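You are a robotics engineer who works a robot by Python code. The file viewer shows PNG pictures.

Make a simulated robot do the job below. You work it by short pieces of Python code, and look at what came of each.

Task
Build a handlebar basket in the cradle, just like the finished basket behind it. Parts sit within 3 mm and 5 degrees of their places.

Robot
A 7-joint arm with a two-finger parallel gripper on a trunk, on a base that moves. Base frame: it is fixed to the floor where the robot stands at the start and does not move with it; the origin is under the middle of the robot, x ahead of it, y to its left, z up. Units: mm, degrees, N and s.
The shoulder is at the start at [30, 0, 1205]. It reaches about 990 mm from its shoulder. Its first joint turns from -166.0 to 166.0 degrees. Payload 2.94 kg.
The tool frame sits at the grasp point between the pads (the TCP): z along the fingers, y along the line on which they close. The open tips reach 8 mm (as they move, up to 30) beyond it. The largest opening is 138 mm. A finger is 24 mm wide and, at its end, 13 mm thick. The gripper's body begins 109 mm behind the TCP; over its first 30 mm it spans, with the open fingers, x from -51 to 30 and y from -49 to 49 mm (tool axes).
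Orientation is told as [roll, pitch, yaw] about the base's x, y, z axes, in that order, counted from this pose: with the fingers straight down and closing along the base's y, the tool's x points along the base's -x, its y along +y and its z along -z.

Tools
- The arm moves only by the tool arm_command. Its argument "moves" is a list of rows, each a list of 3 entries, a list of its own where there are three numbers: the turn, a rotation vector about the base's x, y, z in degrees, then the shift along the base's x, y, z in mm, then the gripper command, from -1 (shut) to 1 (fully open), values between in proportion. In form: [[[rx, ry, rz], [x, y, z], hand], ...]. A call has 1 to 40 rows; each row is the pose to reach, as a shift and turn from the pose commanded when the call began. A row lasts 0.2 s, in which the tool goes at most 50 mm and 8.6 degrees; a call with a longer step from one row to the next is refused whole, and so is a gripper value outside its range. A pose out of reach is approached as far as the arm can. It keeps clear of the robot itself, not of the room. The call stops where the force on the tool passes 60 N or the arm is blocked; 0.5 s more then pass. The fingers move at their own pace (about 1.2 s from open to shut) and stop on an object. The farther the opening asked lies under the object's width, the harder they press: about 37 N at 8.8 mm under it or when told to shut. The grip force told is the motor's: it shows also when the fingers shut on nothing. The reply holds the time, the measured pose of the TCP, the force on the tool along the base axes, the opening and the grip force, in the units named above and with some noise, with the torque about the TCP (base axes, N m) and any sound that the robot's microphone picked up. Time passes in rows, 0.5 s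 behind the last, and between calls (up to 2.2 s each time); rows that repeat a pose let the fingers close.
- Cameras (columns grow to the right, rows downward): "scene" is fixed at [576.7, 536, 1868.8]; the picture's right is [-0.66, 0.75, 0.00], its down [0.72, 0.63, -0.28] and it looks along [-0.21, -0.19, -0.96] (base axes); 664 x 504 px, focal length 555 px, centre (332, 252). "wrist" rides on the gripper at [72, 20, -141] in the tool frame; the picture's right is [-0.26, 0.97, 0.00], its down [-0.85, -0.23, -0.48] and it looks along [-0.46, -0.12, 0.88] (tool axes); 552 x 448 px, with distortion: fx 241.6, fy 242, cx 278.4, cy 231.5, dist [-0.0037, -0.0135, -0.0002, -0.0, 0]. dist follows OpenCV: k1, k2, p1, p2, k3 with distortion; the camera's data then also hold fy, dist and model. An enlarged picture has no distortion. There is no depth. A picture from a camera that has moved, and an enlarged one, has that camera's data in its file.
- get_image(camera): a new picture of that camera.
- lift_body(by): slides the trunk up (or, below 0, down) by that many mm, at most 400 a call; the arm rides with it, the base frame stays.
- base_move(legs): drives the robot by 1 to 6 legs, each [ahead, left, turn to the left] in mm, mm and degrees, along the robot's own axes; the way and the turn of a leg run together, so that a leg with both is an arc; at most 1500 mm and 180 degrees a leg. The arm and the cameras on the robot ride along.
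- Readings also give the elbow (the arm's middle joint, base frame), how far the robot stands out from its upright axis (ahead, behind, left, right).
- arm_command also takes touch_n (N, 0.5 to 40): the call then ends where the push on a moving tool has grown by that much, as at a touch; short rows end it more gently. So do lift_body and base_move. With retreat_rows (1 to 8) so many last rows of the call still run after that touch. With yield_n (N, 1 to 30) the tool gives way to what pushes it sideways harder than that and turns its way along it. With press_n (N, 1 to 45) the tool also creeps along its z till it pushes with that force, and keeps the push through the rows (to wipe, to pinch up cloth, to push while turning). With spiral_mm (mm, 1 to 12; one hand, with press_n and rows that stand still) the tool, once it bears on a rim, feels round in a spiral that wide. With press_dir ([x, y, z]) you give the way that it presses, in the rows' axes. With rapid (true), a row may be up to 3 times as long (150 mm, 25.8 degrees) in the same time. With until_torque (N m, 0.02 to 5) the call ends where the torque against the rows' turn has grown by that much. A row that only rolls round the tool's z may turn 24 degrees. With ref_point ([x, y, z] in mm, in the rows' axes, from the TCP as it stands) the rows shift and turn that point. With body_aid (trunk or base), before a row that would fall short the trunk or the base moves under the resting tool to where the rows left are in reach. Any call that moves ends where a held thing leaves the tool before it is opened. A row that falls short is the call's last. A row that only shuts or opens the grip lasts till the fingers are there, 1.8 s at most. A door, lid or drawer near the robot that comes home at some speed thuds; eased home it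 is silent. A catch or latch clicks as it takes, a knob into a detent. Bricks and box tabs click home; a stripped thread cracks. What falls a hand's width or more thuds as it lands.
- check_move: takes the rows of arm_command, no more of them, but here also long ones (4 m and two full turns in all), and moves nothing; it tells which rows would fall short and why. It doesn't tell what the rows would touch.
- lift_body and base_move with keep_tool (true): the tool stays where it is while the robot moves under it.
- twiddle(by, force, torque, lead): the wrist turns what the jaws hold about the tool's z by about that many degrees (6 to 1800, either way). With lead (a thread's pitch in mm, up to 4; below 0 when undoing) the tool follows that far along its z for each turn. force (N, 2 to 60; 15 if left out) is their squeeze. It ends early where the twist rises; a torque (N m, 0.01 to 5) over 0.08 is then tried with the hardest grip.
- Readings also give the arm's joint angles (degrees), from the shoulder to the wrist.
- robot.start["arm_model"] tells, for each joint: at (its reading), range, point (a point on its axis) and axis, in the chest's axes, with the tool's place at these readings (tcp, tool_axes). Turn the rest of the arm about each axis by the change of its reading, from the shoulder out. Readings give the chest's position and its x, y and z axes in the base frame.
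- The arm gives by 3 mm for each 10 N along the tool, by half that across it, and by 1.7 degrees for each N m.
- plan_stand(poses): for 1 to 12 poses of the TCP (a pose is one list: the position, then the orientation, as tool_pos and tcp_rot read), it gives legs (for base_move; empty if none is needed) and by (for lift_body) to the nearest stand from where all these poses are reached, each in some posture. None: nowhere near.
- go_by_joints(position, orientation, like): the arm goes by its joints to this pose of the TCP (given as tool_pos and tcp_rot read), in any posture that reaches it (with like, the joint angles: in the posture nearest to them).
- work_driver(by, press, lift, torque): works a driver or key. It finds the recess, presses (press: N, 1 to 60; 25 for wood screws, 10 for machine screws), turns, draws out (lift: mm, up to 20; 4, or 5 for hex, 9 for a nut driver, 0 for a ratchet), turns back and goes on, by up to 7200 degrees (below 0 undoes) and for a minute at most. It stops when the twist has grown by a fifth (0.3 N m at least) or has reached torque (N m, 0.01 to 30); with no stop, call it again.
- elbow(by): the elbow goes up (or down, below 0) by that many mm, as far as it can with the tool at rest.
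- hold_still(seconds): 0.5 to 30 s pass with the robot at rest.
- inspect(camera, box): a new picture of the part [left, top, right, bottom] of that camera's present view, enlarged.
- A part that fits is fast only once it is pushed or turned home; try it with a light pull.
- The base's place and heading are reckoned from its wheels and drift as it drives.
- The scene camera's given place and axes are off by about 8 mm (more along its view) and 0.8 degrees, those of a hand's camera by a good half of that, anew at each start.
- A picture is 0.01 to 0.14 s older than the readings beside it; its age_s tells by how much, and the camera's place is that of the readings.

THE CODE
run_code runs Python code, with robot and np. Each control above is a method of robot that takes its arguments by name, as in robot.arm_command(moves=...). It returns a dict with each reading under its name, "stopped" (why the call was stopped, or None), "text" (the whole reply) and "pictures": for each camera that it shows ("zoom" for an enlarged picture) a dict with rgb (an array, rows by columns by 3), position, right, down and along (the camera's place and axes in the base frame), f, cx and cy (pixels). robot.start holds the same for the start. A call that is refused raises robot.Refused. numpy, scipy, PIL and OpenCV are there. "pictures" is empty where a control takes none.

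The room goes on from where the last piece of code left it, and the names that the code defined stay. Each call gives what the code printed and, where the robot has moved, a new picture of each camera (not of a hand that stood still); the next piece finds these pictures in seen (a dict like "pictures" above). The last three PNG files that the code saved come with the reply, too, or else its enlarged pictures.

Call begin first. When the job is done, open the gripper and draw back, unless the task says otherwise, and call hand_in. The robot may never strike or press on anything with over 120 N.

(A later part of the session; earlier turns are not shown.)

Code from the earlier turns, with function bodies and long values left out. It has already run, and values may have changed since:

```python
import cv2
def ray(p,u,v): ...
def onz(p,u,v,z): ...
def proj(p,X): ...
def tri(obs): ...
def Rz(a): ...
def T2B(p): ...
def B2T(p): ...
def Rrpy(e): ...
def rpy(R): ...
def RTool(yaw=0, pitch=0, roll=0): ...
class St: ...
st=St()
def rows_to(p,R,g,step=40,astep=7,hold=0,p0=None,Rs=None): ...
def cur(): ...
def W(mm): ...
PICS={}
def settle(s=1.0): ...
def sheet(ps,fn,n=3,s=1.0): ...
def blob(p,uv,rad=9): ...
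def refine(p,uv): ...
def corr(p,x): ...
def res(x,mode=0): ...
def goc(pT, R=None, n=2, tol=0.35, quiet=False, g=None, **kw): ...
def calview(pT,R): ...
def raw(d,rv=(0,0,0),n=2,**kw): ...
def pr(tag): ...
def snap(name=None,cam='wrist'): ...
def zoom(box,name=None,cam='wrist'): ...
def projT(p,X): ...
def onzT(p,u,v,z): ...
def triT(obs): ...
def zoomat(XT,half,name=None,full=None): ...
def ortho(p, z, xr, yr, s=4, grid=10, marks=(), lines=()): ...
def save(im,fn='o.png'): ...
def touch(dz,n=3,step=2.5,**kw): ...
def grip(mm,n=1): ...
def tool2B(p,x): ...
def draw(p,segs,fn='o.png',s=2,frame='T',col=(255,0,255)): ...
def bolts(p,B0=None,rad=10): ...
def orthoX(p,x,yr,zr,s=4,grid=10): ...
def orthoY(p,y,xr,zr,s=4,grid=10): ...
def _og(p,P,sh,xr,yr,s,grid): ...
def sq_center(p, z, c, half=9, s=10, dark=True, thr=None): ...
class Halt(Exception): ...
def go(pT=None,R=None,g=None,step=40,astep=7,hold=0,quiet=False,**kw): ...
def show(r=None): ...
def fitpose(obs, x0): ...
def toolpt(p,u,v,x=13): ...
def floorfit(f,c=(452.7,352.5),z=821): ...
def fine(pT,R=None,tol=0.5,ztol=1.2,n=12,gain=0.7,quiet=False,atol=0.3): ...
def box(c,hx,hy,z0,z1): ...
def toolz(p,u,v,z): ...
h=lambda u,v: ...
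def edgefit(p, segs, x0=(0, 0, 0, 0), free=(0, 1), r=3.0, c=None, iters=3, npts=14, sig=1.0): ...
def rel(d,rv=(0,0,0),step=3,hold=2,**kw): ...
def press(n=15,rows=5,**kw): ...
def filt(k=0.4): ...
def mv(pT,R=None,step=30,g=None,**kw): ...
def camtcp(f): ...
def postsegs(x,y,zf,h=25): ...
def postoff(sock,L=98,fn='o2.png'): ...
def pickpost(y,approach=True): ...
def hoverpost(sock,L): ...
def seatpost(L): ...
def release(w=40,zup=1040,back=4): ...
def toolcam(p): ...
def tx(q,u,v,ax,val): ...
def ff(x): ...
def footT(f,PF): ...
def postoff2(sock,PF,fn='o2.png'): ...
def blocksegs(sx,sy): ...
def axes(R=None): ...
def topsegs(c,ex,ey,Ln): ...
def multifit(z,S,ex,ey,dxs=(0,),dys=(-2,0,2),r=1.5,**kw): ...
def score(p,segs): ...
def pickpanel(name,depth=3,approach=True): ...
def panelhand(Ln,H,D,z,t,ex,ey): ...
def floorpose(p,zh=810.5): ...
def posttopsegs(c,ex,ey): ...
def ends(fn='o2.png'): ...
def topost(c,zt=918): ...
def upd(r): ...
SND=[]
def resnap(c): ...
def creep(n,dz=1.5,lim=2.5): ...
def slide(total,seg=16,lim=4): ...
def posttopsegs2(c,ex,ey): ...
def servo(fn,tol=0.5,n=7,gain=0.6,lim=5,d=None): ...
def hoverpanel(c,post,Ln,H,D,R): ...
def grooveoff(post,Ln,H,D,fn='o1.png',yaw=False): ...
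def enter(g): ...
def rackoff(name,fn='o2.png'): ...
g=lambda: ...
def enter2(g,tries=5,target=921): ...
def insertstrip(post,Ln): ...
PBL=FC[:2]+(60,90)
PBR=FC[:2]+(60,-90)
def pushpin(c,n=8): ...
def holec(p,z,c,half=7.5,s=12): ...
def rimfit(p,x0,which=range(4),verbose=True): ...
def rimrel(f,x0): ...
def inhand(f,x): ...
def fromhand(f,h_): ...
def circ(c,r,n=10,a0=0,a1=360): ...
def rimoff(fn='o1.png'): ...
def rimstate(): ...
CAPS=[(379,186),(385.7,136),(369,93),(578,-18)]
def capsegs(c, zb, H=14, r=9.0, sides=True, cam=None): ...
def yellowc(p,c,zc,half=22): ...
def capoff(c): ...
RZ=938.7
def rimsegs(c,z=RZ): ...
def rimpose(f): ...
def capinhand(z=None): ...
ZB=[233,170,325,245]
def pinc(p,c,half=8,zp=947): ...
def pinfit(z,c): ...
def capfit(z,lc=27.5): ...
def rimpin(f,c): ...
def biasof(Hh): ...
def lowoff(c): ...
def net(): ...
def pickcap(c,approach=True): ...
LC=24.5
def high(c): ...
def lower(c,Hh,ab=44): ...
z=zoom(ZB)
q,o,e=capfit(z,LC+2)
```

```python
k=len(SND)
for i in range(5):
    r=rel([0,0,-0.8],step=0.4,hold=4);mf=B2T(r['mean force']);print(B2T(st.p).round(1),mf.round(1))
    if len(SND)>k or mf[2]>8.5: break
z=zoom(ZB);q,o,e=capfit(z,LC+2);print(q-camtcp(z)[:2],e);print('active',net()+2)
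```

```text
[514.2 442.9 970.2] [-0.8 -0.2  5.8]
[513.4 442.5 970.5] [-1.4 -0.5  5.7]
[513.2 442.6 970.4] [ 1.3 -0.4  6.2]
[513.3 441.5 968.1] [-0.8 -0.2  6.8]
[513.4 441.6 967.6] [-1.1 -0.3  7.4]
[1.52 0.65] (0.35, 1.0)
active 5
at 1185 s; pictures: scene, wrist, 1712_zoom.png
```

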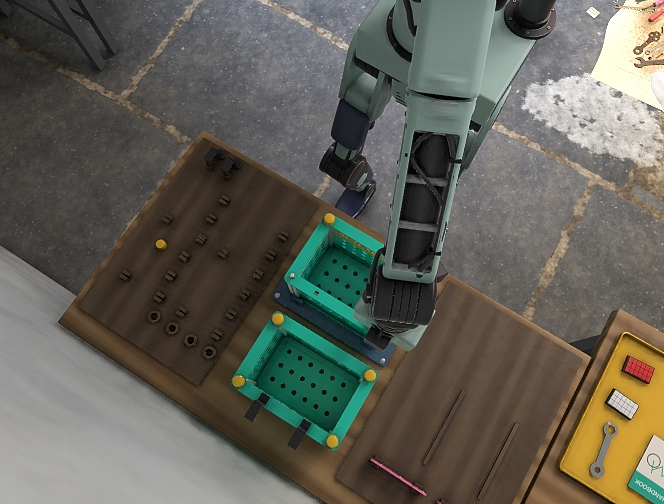

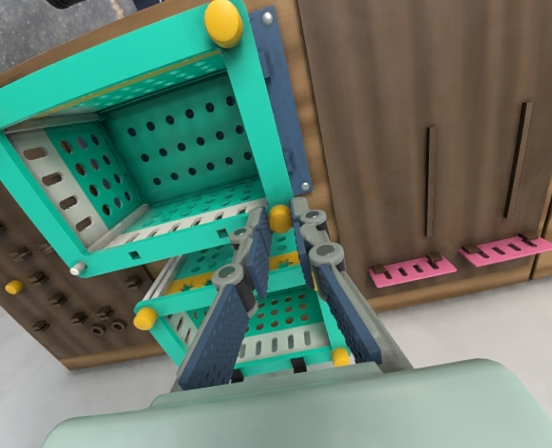

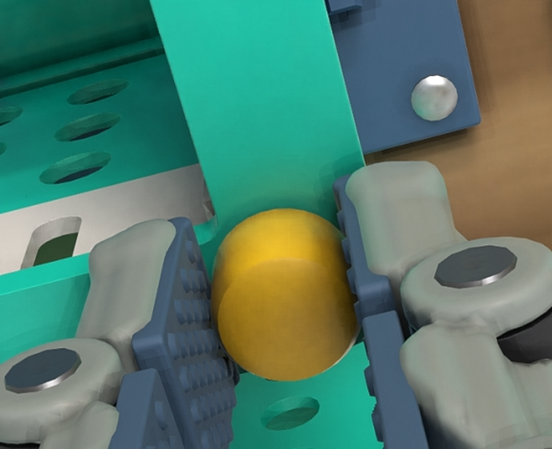

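```python
k=len(SND)
for i in range(9):
    r=rel([0,0,0.8],step=0.4,hold=4);mf=B2T(r['mean force'])
    f=snap();x,o,e=rimpose(f);print(B2T(st.p).round(1),mf.round(1),'above rim %.1f'%(camtcp(f)[2]-RZ-x[2]))
    if len(SND)>k or mf[2]<-2.5: break
z=zoom(ZB);q,o,e=capfit(z,LC+2);print(q-camtcp(z)[:2],e);print('active',net()+2)
```

```text
[513.4 441.5 967.6] [-1.   0.1  4.2] above rim 30.3
[513.4 441.6 967.6] [-1.1 -0.2  6.2] above rim 30.2
[513.4 441.5 967.6] [-0.1  0.4  2.5] above rim 30.3
[513.5 441.4 967.6] [-0.1  0.7  2.9] above rim 30.2
[513.5 441.6 967.6] [-1.7 -0.9  0. ] above rim 30.2
[513.4 441.5 967.7] [-0.5 -0.5 -2.8] above rim 30.1
[1.35 0.21] (0.33, 1.0)
active 5
at 1193 s; pictures: scene, wrist, 1726_zoom.png
```

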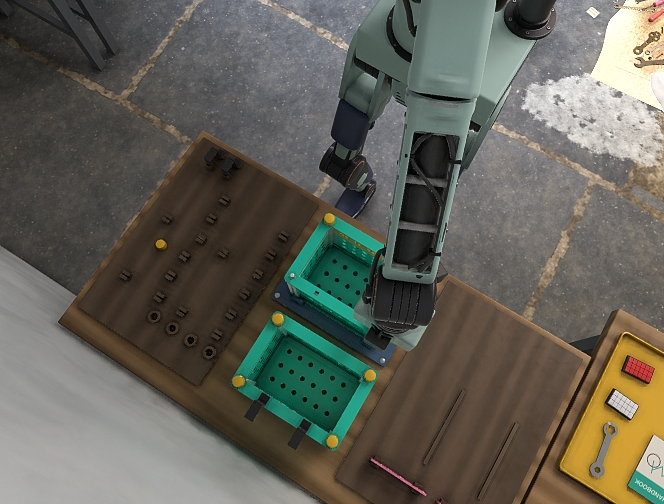

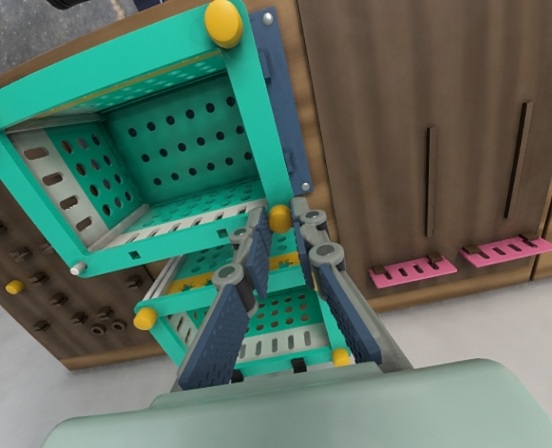

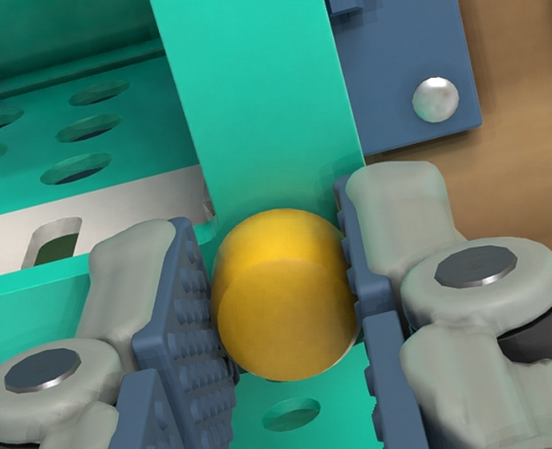

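```python
rel([0,0,-0.6],step=0.6,hold=2);grip(34);show();st.cp=st.p.copy()
rel([0,0,25],step=4);mv([cur()[0],cur()[1],1020],step=15);show()
z=zoom(ZB,'bl_top')
gz=pickcap(CAPS[3])
mv([PBR[0],PBR[1],1020],step=25);show()
Hh=high(PBR);bias,cq=biasof(Hh);print(bias,cq)
```

```text
T [515.3 442.8 968.7] rpy [ 0.7 -0.3 -0.3] F [ 0.1  1.1 -0.7] Tq [ 3. -1.  3.] w 34.3 gf 0.7 
T [ 513.3  442.1 1019.5] rpy [ 0.7 -0.3 -0.3] F [-1.5 -0.4  0.5] Tq [ 1. -0. -2.] w 34.5 gf 0.0 
cap [576.87 -16.58  22.92  19.5 ] d [0.27 0.27] z 861.5
T [576.3 -18.2 836.1] rpy [ 0.6 -0.3 -0.2] F [-1.2 -0.6  0.2] Tq [-2.  0.  3.] w 35.7 gf 0.2 STOP stopped in row 12: the force on the tool changed by as much as was asked; the commanded pose now lies on the row's line, as far along as the tool got
cap [578.12 -16.83  23.83  18.83] d [1.09 1.01] z 841.4
cap [576.79 -17.5   23.5   18.83] d [-1.41  0.64] z 839.9
cap [577.62 -18.08  23.83  19.  ] d [ 0.04 -0.45] z 840.4
T [577.5 -17.4 839.5] rpy [ 0.7 -0.3 -0.3] F [ 0.1  1.1 -0.7] Tq [ 2. -2. -2.] w 18.8 gf 6.7 
grip z 840.2931553279378
[-1.61  0.71] (0.23, 0.8)
T [ 577.   -14.6 1020. ] rpy [ 0.6 -0.3 -0.2] F [-0.4 -1.3 -0.2] Tq [-2. -3. -2.] w 18.8 gf 6.3 
[-1.51  0.85] (0.33, 0.75)
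T [ 515.5  260.2 1020.4] rpy [ 0.6 -0.3 -0.2] F [-0.8  0.2 -0.1] Tq [ 0. -3. -1.] w 18.8 gf 6.8 
pin-tcp [-1.56  2.12] (0.31, 0.88) cap-tcp [-1.89  0.36] (0.31, 0.75) rimpin-tcp [-2.1   2.56] rim [-1.04  2.08 -1.11 -0.06] (0.04, 0.96) tz 1020.3 1020.3 above rim 82.7
[ 0.94 -0.53] [-1.89  0.36]
at 1218 s; pictures: scene, wrist, o.png
```

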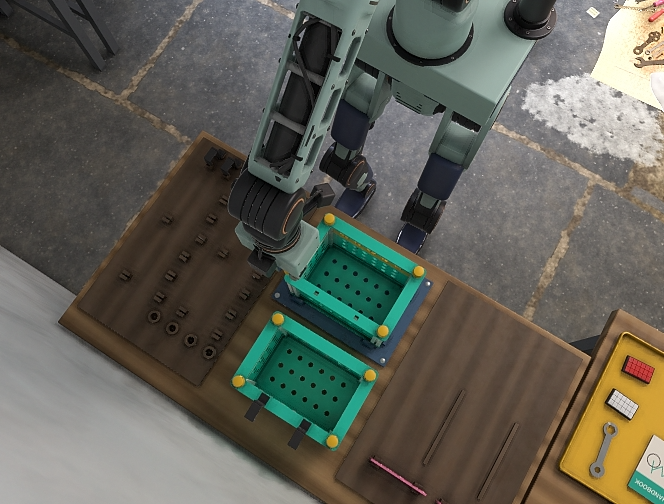

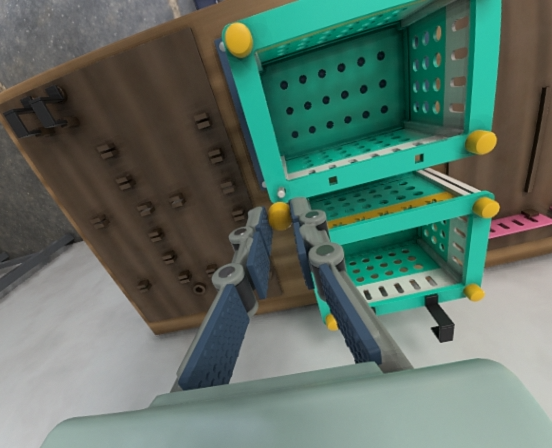

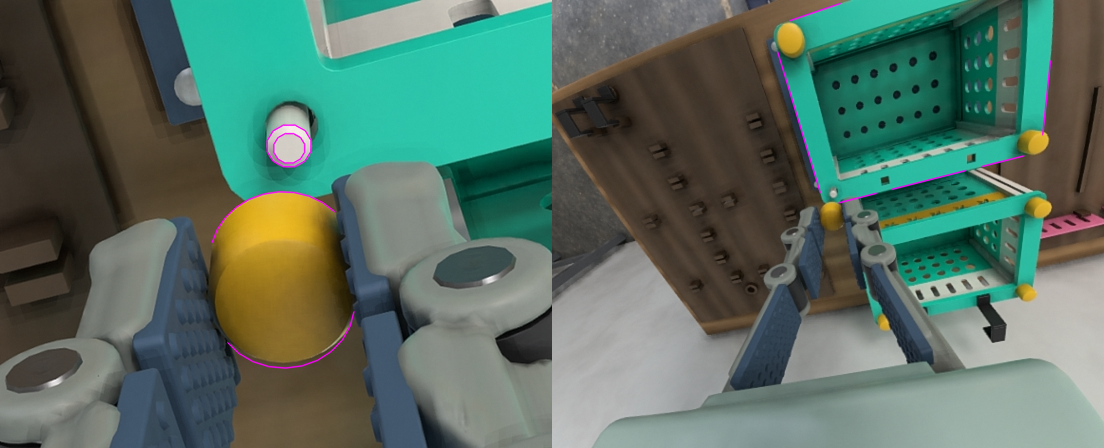

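```python
capq=np.array([-0.4,0.6])
Hh=(Hh[0]+[0.4,-0.1],)+Hh[1:]
ok=lower(PBR,Hh,ab=47)
d=lowoff(PBR)
if np.linalg.norm(d)<0.8:
    for i in range(5):
        ok=creep(1,1.5,2.5);d=lowoff(PBR)
        if not ok or st.ab<39.5: break
        if np.linalg.norm(d)>0.6 and st.ab>42.5: rel([.6*d[0],.6*d[1],0])
z=zoom(ZB)
```

```text
d [ 1.55 -0.07] above rim 45.5 (0.18, 0.98) T [513.1 263.  983.3]
d [ 0.27 -1.02] above rim 45.6 (0.16, 0.99) T [514.2 263.7 983.7]
d [-0.84 -0.12] above rim 45.8 (0.19, 0.96) T [514.2 262.5 983.7]
d [-0.87 -0.2 ] above rim 45.8 (0.06, 0.96) T [514.2 262.6 983.7]
d [-0.74  0.03] above rim 46.6 (0.05, 0.96) T [513.1 262.1 984.5]
d [-0.83  0.02] above rim 46.6 (0.07, 0.98) T [513.1 262.1 984.4]
d [-0.12  0.61] above rim 46.4 (0.12, 0.98) T [514.7 262.5 985.2]
T [514.7 262.5 985.2] rpy [ 0.7 -0.3 -0.3] F [-0.4 -0.   0.3] Tq [-3. -1.  2.] w 18.8 gf 6.2 
d [-0.13  0.61] above rim 46.5 (0.08, 0.96) T [514.7 262.5 985.2]
982.5 F [-0.14 -0.02 -0.25] Tq [-3.  2.  4.] yaw -0.3 
d [0.62 0.59] above rim 44.3 (0.07, 0.95) T [513.1 261.8 982.5]
981.2 F [-0.1  -0.   -0.06] Tq [-0. -1. -1.] yaw -0.3 
d [1.04 0.16] above rim 43.5 (0.2, 0.94) T [513.6 262.1 981.2]
981.9 F [ 0.03 -0.23  0.02] Tq [ 1. -2. -3.] yaw -0.3 
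d [ 0.75 -0.1 ] above rim 42.6 (0.19, 0.95) T [513.9 261.7 981.9]
  ## t=1231.4 heard: pop
979.7 F [0.18 0.48 0.1 ] Tq [-4. -0. -1.] yaw -0.3 STOP
d [-0.19  1.55] above rim 41.8 (0.12, 0.95) T [514.5 261.7 979.7]
at 1231 s; pictures: scene, wrist, 1776_zoom.png, 1789_zoom.png
```

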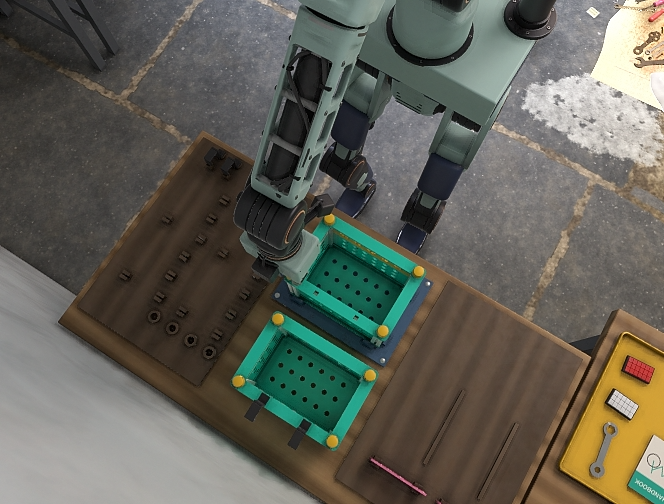

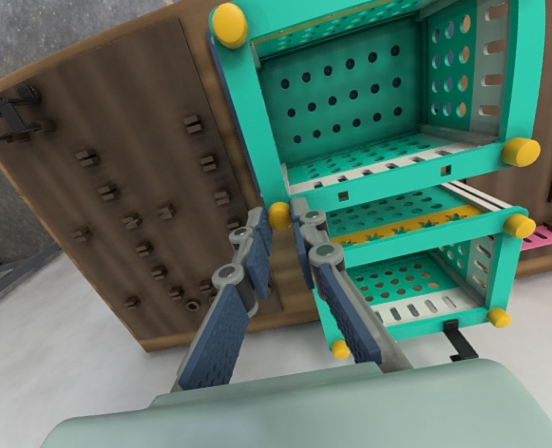

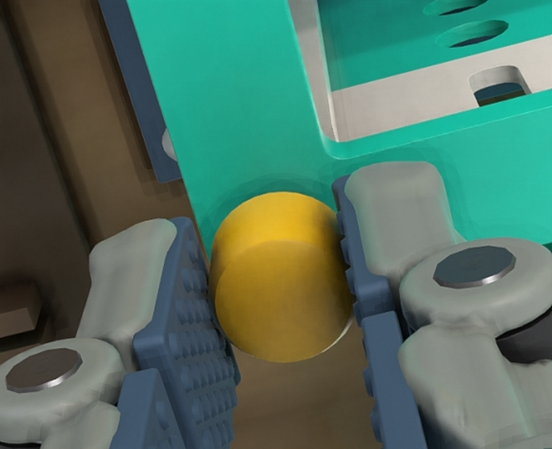

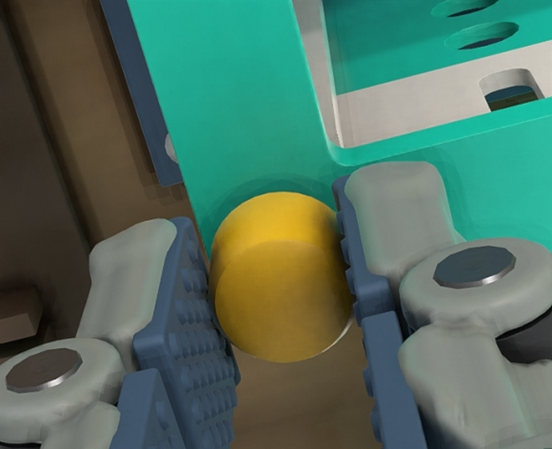

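```python
rel([0,0.8,0]);lowoff(PBR)
k=len(SND)
for i in range(12):
    ok=creep(1,1.0,3.5);d=lowoff(PBR)
    if not ok or len(SND)>k: break
show()
z=zoom(ZB);print('active',net()+2)
```

```text
d [-0.28 -0.25] above rim 42.1 (0.11, 0.94) T [515.4 262.  979.5]
978.4 F [ 0.11  0.09 -0.48] Tq [ 2. -0. -1.] yaw -0.3 
d [-1.65 -0.53] above rim 41.7 (0.18, 0.99) T [515.9 263.4 978.4]
977.6 F [ 0.04  0.01 -0.27] Tq [2. 2. 3.] yaw -0.3 
d [-0.8  -0.92] above rim 40.1 (0.15, 0.95) T [515.3 262.8 977.6]
977.6 F [ 0.3   0.3  -0.39] Tq [2. 3. 2.] yaw -0.3 
d [-0.93 -0.52] above rim 38.8 (0.2, 0.96) T [515.2 262.9 977.6]
977.2 F [ 0.06 -0.35 -0.09] Tq [ 2.  1. -3.] yaw -0.3 
d [-0.62 -1.61] above rim 39.0 (0.08, 0.96) T [516.1 263.2 977.2]
975.9 F [-0.09 -0.04  0.15] Tq [ 2. -2. -2.] yaw -0.3 
d [-0.91 -0.84] above rim 37.3 (0.13, 0.98) T [515.6 264.  975.9]
973.2 F [ 0.09 -0.02 -0.24] Tq [0. 0. 0.] yaw -0.3 
d [-0.26 -2.06] above rim 36.6 (0.13, 1.0) T [514.6 264.6 973.2]
973.1 F [-0.02 -0.05 -0.04] Tq [ 1.  2. -2.] yaw -0.3 
d [-1.2  -0.67] above rim 35.1 (0.12, 0.96) T [515.9 263.9 973.1]
971.5 F [0.07 0.09 0.06] Tq [ 1. -3.  1.] yaw -0.3 
d [ 8.89 -4.53] above rim 54.0 (0.14, 0.94) T [515.2 262.1 971.5]
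970.7 F [-0.19  0.12  0.57] Tq [-3. -1. -1.] yaw -0.3 
d [ 2.66 -2.05] above rim 38.9 (0.12, 0.96) T [515.1 262.5 970.7]
  ## t=1244.3 heard: snap, snap
971.0 F [-0.91  0.86  3.16] Tq [-2. -4.  0.] yaw -0.3 STOP
d [ 4.89 -2.65] above rim 43.0 (0.04, 0.94) T [515.1 262.4 971. ]
T [515.1 262.4 971. ] rpy [ 0.7 -0.3 -0.3] F [-0.4 -0.4 -0.6] Tq [-2. -4.  0.] w 18.8 gf 6.1 STOP stopped in row 5: the force on the tool changed by as much as was asked; the commanded pose now lies on the row's line, as far along as the tool got
    ['heard: snap, snap']
active 6
at 1244 s; pictures: scene, wrist, 1813_zoom.png
```

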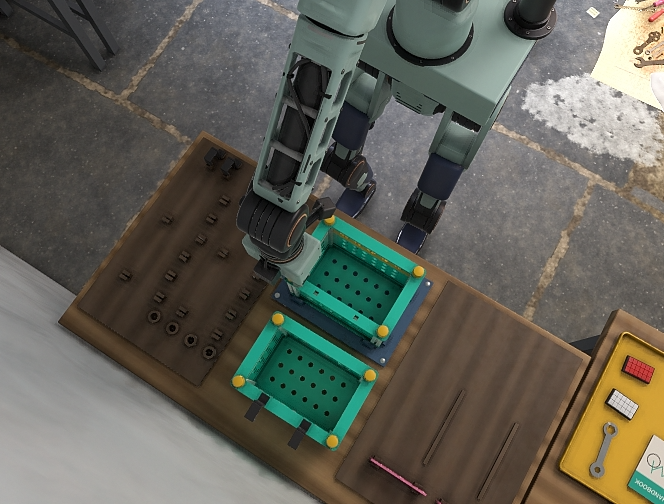

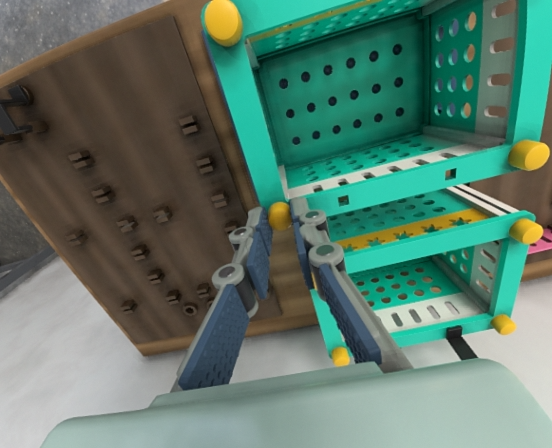

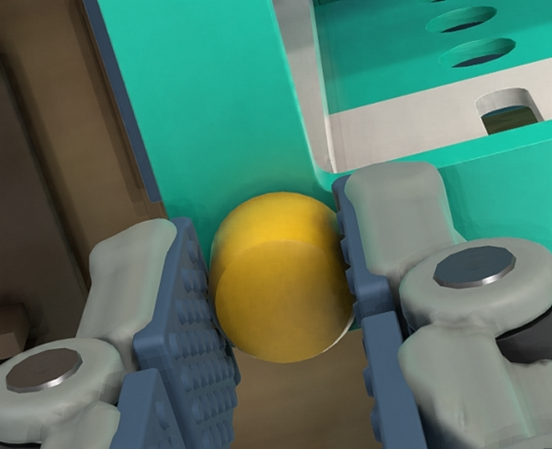

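```python
grip(34);show();st.cp=st.p.copy()
rel([0,0,25],step=4);mv([cur()[0],cur()[1],1020],step=15);show()
z=zoom(ZB,'br_top')
print('active',net()+2)
grip(60)
mv([400,-8,1020]);mv([400,-8,930]);show()
f=snap('hk_a');z=zoomat([370,-8,830],60,'hk_az',f)
```

```text
T [515.1 262.4 971. ] rpy [ 0.7 -0.3 -0.3] F [0.7 0.1 0.2] Tq [ 1. -0.  3.] w 34.0 gf 0.5 
T [ 515.   262.3 1019.8] rpy [ 0.7 -0.3 -0.3] F [-0.   0.3  0. ] Tq [2. 3. 2.] w 34.0 gf 0.1 
active 6
T [400.8  -6.9 929.5] rpy [ 0.5 -0.3 -0.4] F [ 0.3 -0.1 -0.5] Tq [-2. -3.  2.] w 59.9 gf 0.1
at 1252 s; pictures: scene, wrist, 1818_zoom.png, 1823_zoom.png
```

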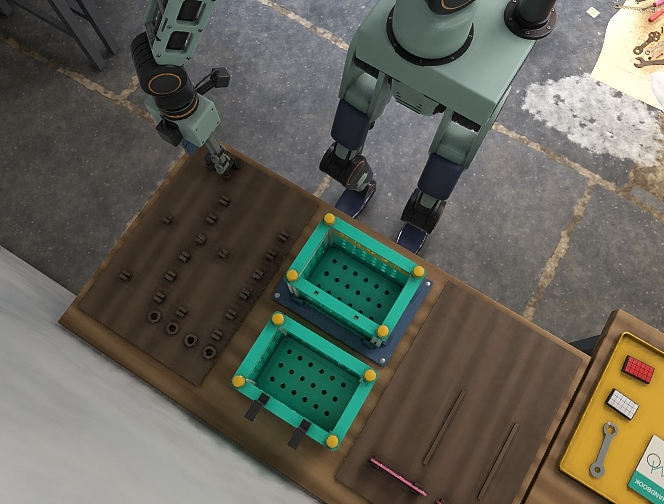

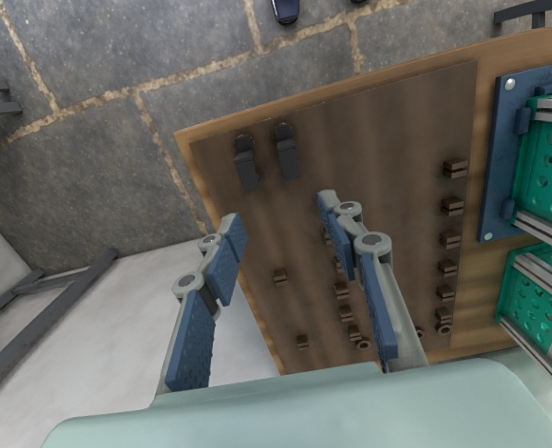

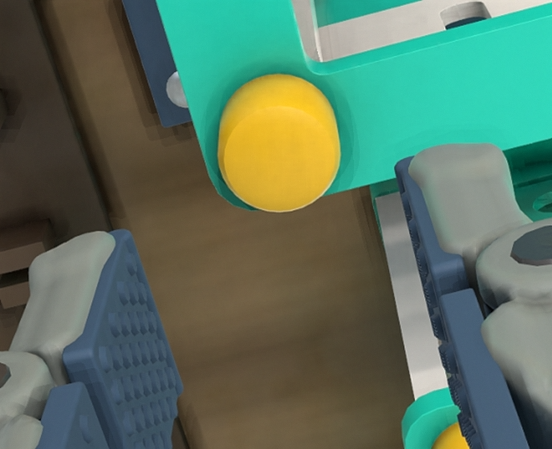

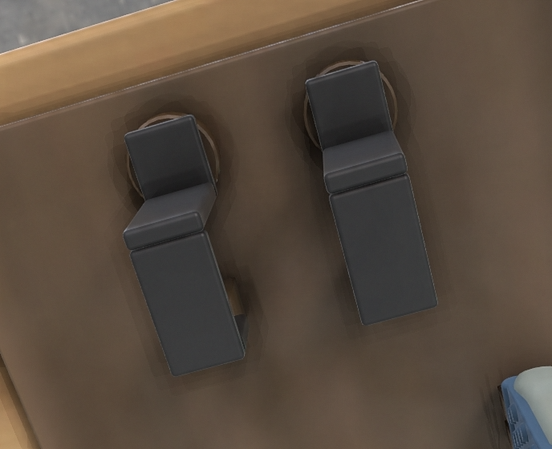

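```python
mv([440,100,905]);f=snap('hk_b');zb=zoomat([372,-8,830],52,'hk_bz',f)
mv([440,100,930]);mv([440,-130,930]);mv([440,-130,905]);f=snap('hk_c');zc=zoomat([372,-8,830],60,'hk_cz',f)
def br(im,g=1.8): return (255*np.clip(im/255*1.6,0,1)**(1/1.2)).astype(np.uint8)
save(cv2.resize(br(zb['rgb']),None,fx=2,fy=2,interpolation=cv2.INTER_CUBIC),'b.png')
save(cv2.resize(br(zc['rgb']),None,fx=2,fy=2,interpolation=cv2.INTER_CUBIC),'c.png')
save(cv2.resize(br(PICS['hk_az']['rgb']),None,fx=2,fy=2,interpolation=cv2.INTER_CUBIC),'a.png')
```

```text
at 1258 s; pictures: scene, wrist, b.png, c.png, a.png
```

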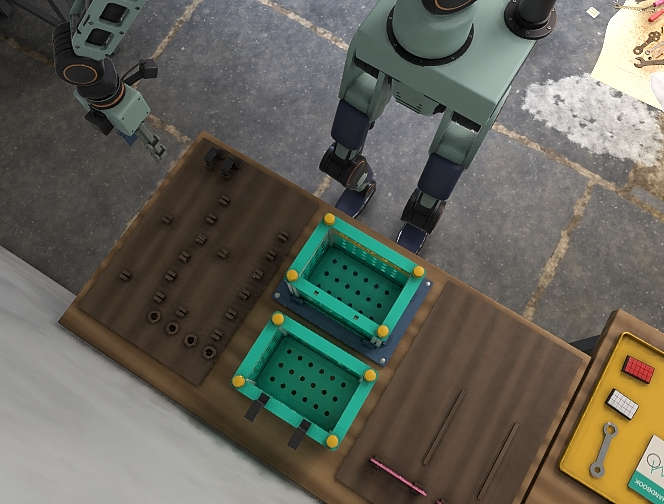

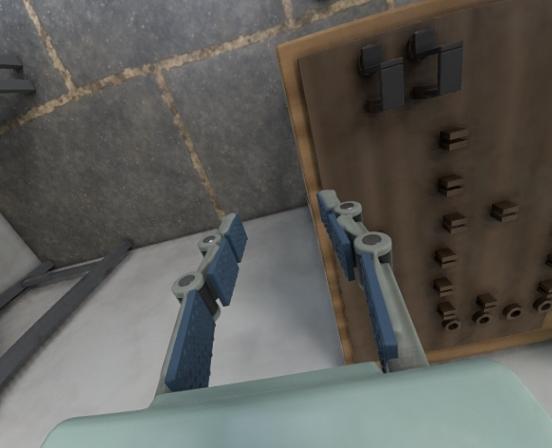

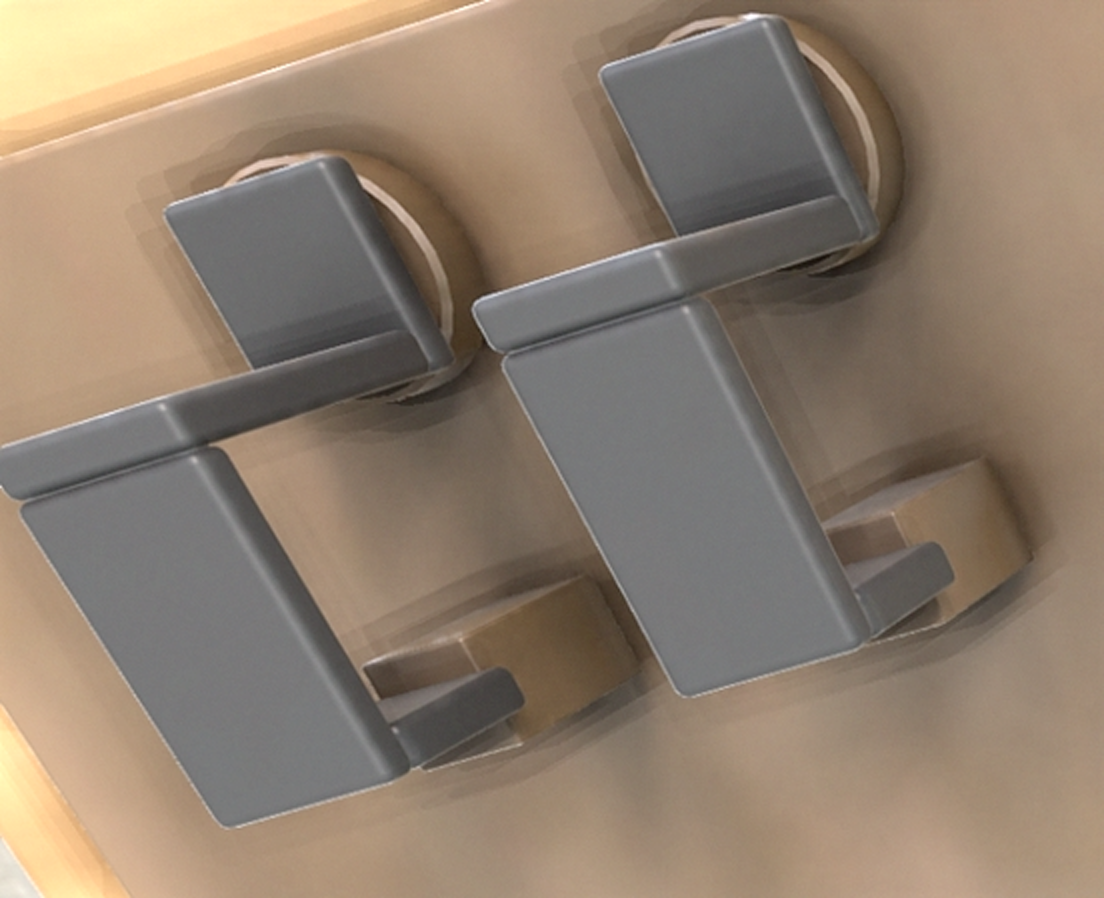

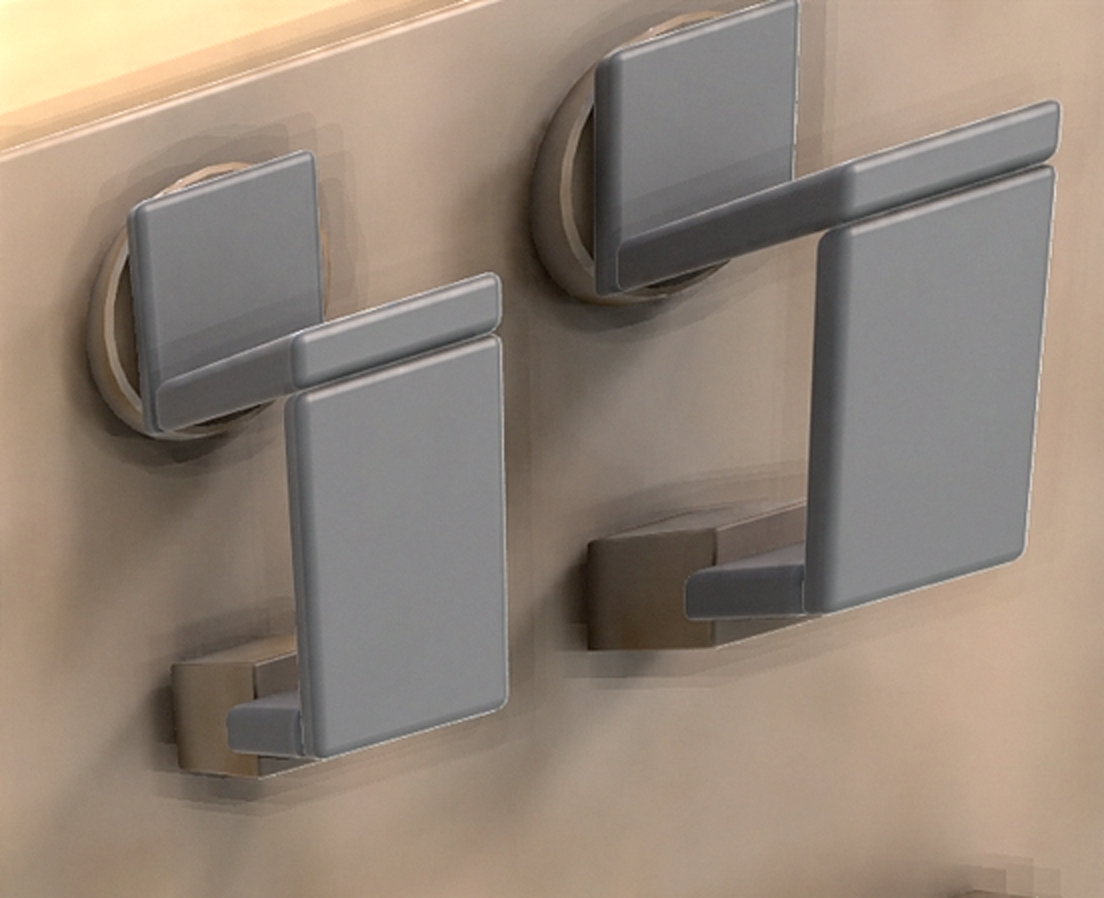

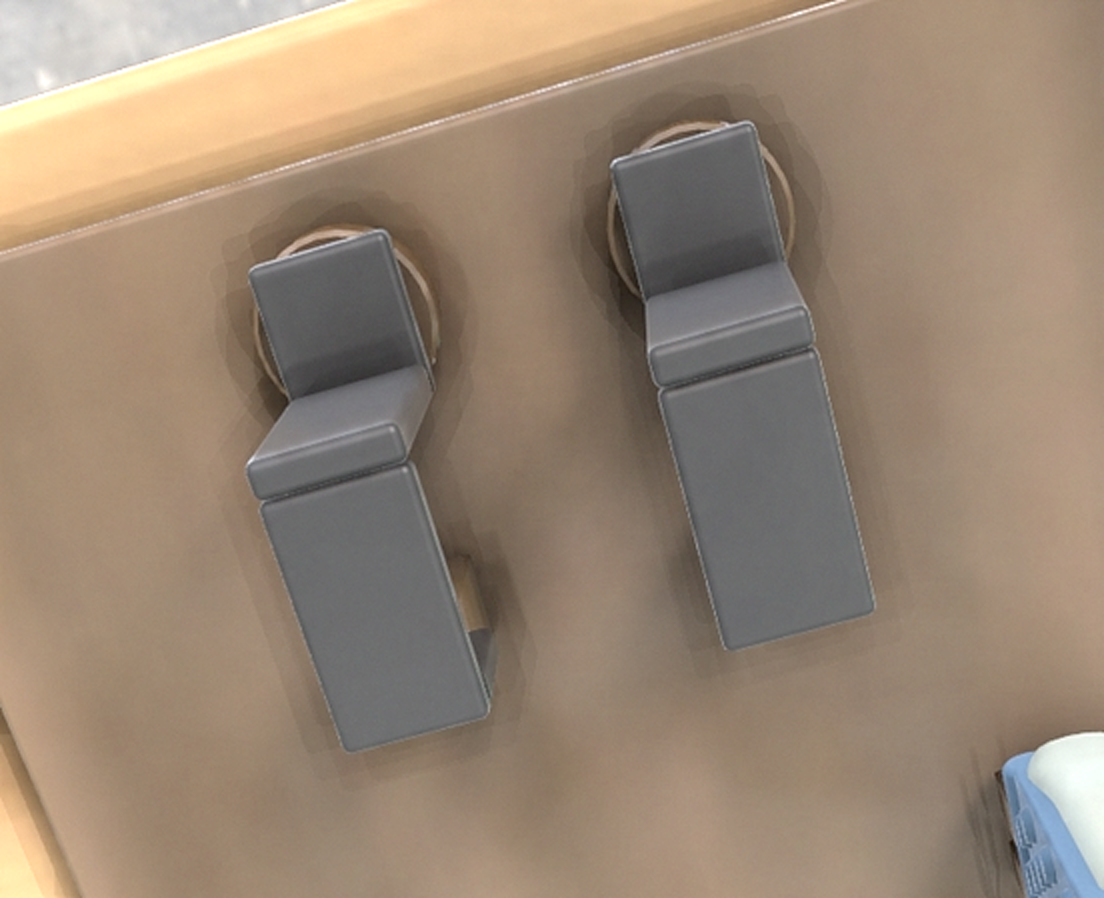

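```python
A,Bq,C=PICS['hk_az'],PICS['hk_bz'],PICS['hk_cz']
pts={'L far+y':[(873,610),(862,640),(1023,553)],'L far-y':[(727,648),(683,693),(822,608)],'L up-y':[(652,350),(476,303),(850,168)],'L up+y':[(806,308),(660,250),(1056,103)],'L foot-y':[(614,163),(603,72),(612,55)],'L foot+y':[(750,125),(763,20),(795,-3)],
'R far+y':[(488,712),(392,775),(507,703)],'R far-y':[(346,750),(224,825),(322,753)],'R up+y':[(398,426),(165,404),(497,275)],'R foot-y':[(252,271),(166,212),(141,208)],'R foot+y':[(385,232),(325,160),(311,153)]}
for k,v in pts.items():
    try: print(k,triT([(p,*h(*uv)) for p,uv in zip((A,Bq,C),v)]))
    except Exception as e: print(k,e);break
```

```text
L far+y (array([388.16,  19.75, 851.57]), [0.5, 0.8, 1.3])
L far-y (array([388.15,   4.34, 851.36]), [0.6, 1.0, 1.5])
L up-y (array([358.18,   4.6 , 851.61]), [0.5, 0.9, 1.3])
L up+y (array([358.27,  19.45, 851.65]), [0.7, 1.0, 1.5])
L foot-y (array([344.4 ,   4.37, 817.33]), [0.7, 1.1, 1.5])
L foot+y (array([344.45,  19.21, 818.03]), [0.7, 1.0, 1.5])
R far+y (array([388.2 , -21.07, 851.6 ]), [0.5, 0.9, 1.2])
R far-y (array([388.17, -36.34, 851.65]), [0.5, 1.1, 1.4])
R up+y (array([358.36, -21.22, 851.6 ]), [0.8, 1.1, 1.6])
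R foot-y (array([344.55, -36.32, 817.63]), [0.7, 1.1, 1.5])
R foot+y (array([344.49, -21.31, 817.39]), [0.8, 1.1, 1.5])
at 1258 s; pictures: none, as the robot has not moved
```

```python
def hooksegs(p,cam):
    # p: peg axis at foot underside; outline edges as seen from cam
    x,y,z=p;S=[]
    L=lambda a,b:S.append([np.array(p)+a,np.array(p)+b])
    for s in(-1,1):
        vis=s*(cam[1]-y)>8
        L([12,s*7.9,34.2 if vis else 37.7],[34,s*7.9,34.2 if vis else 37.7])
        L([-6.5,s*7.9,.3 if vis else 3.7],[3,s*7.9,.3 if vis else 3.7])
    L([36.4,-6,37.7],[36.4,6,37.7])
    vis=cam[0]<x-8
    L([-7.9,-6,.3 if vis else 3.7],[-7.9,6,.3 if vis else 3.7])
    return S
HK=[np.array([352,11.9,814.]),np.array([352,-28.75,814.])]
ims=[]
for p in (A,Bq,C):
    S=[]
    for hk in HK:
        s=hooksegs(hk,B2T(p['position']))
        x,o,e=edgefit(p,s,free=(0,1),r=1.5);print(x.round(2),e,end='  ')
        S+=o
        c=circ(hk+x[:3],10.5,16)
        S+=c
    print()
    q=dict(p);q['rgb']=br(p['rgb']);ims.append(draw(q,S,None))
for n,i in zip('abc',ims): save(i,n+'.png')
```

```text
[0.49 0.28 0.   0.  ] (0.5, 0.99)  [0.49 0.27 0.   0.  ] (0.55, 0.99)  
[ 0.94 -0.41  0.    0.  ] (0.4, 0.93)  [ 1.01 -0.21  0.    0.  ] (0.17, 0.81)  
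[-1.24 -0.48  0.    0.  ] (0.17, 0.82)  [-0.67 -0.45  0.    0.  ] (0.8, 0.94)
at 1258 s; pictures: a.png, b.png, c.png
```

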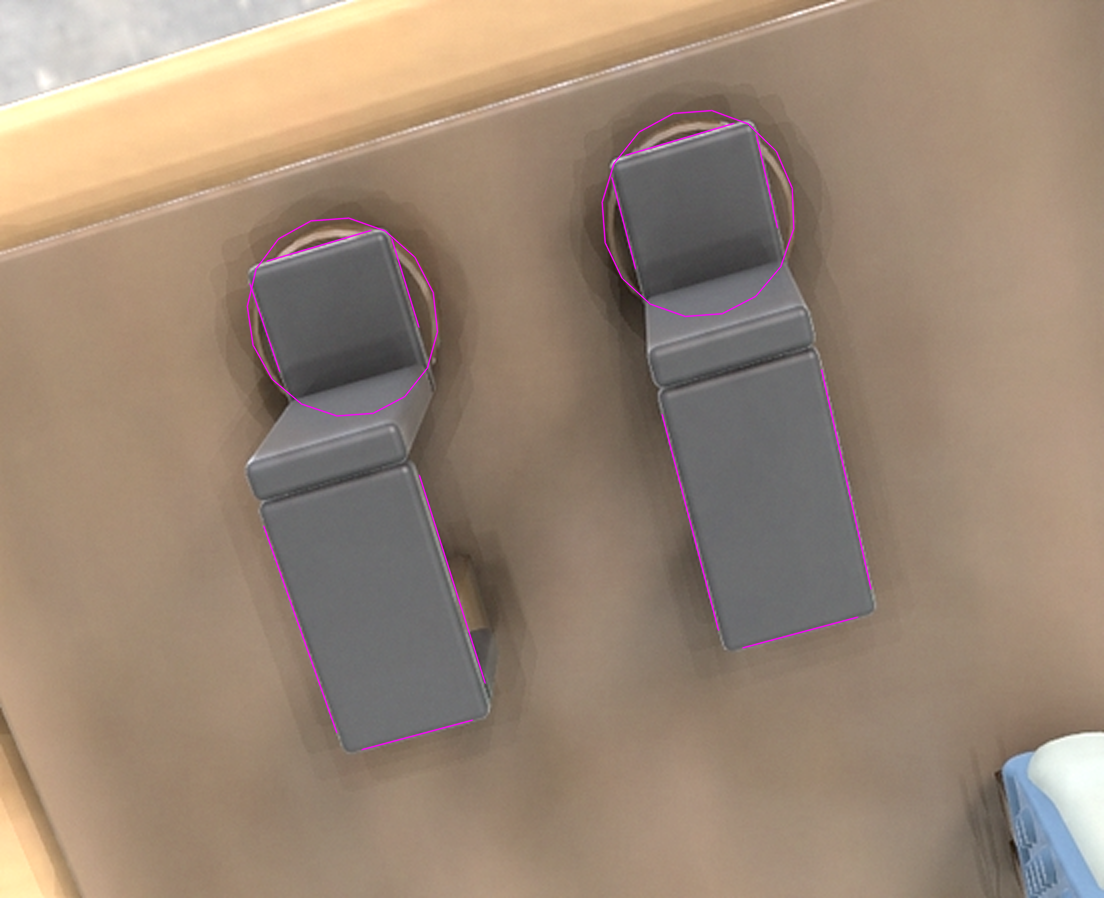

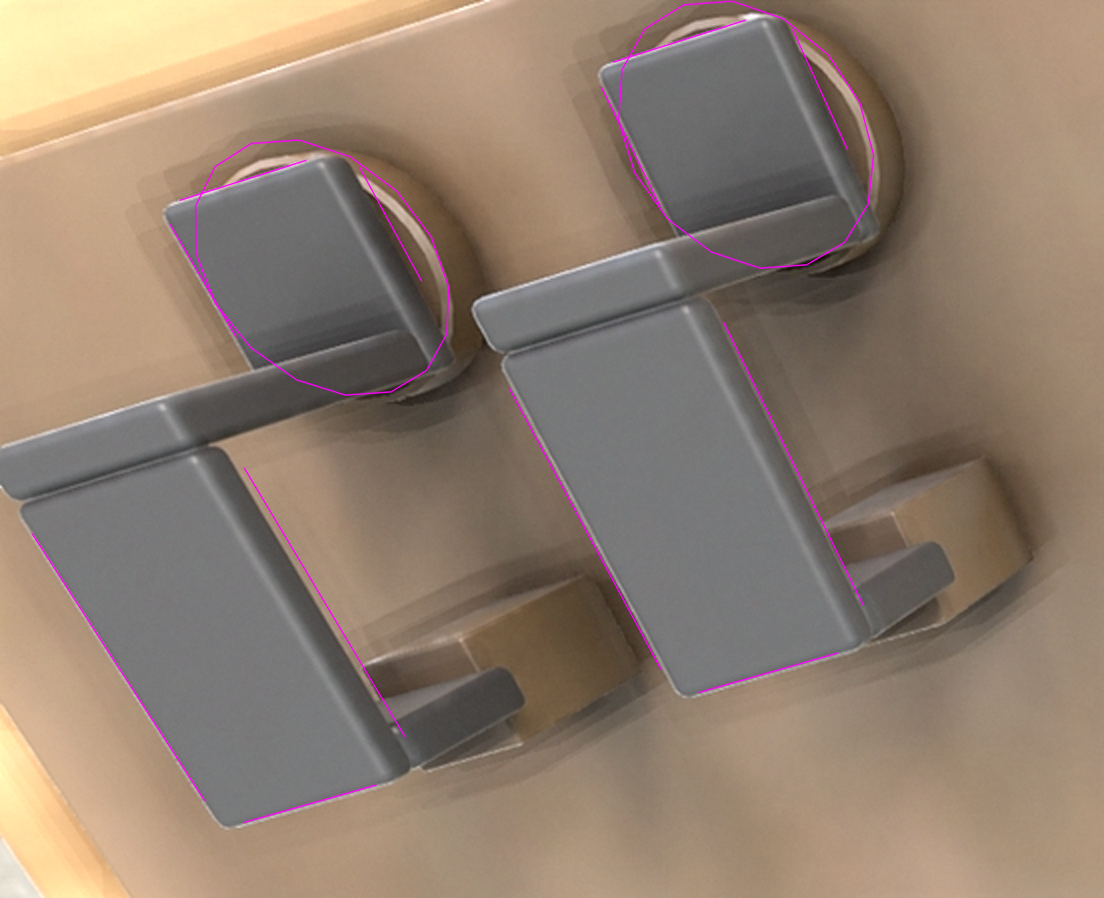

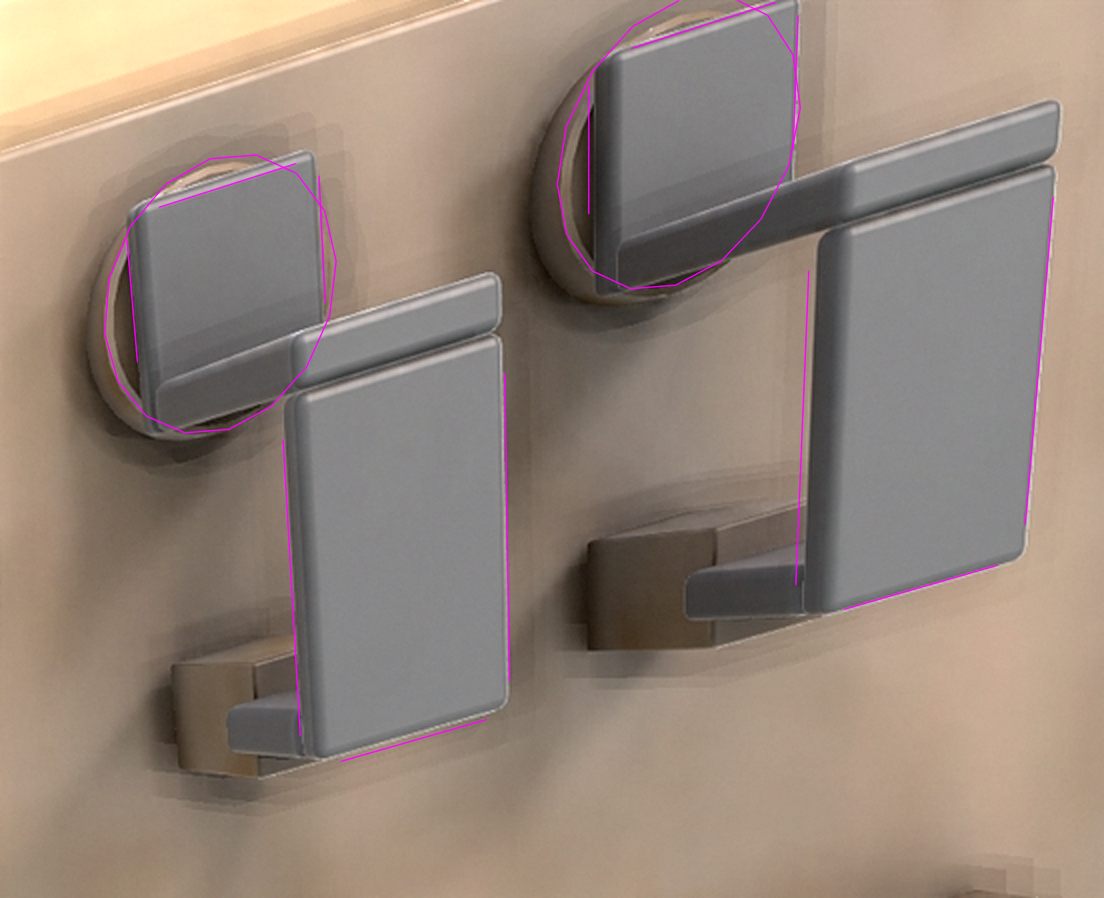

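```python
def hooksegs(p,cam,part='all'):
    x,y,z=p;S=[]
    L=lambda a,b:S.append([np.array(p)+a,np.array(p)+b])
    for s in(-1,1):
        vis=s*(cam[1]-y)>8
        if part!='foot': L([11,s*7.8,34.3 if vis else 36.7],[33,s*7.8,34.3 if vis else 36.7])
        L([-7.5,s*7.8,.3 if vis else 2.7],[1,s*7.8,.3 if vis else 2.7])
    if part!='foot': L([35.4,-6,36.7],[35.4,6,36.7])
    vis=cam[0]<x-9
    L([-8.9,-6,.3 if vis else 2.7],[-8.9,6,.3 if vis else 2.7])
    return S
HK=[np.array([353,11.9,815.]),np.array([353,-28.75,815.])]
GX=12.5  # TCP this far ahead of the peg
def hookoff(hk,fn='o.png',part='all'):
    z=zoom([226,150,336,239]);t=camtcp(z)
    S=hooksegs(hk,B2T(z['position']),part)
    best=None
    for a in(-2,0,2):
        for b in(-2,0,2):
            x,o,e=edgefit(z,S,x0=(a,b,0,0),free=(0,1),r=1.2);sc=score(z,o)
            if best is None or sc>best[0]: best=(sc,x,o,e)
    _,x,o,e=best
    q=dict(z);q['rgb']=br(z['rgb']);draw(q,o,fn)
    d=hk[:2]+x[:2]+[GX,0]-t[:2];st.t=t;print('hook',(hk[:2]+x[:2]).round(2),e,'d',d.round(2),'tz %.1f'%t[2],'T',B2T(st.p).round(1))
    return d
mv([440,-130,940]);grip(26);mv([365.5,11.9,940]);mv([365.5,11.9,892],step=10);show()
d=hookoff(HK[0])
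```

```text
T [365.1  11.1 892.9] rpy [ 0.4 -0.3 -0.2] F [ 0.4  0.5 -0.7] Tq [-2.  0. -1.] w 26.0 gf 0.1 
hook [353.26  11.91] (0.53, 0.99) d [0.79 1.42] tz 891.3 T [365.1  11.1 892.9]
at 1263 s; pictures: scene, wrist, o.png
```

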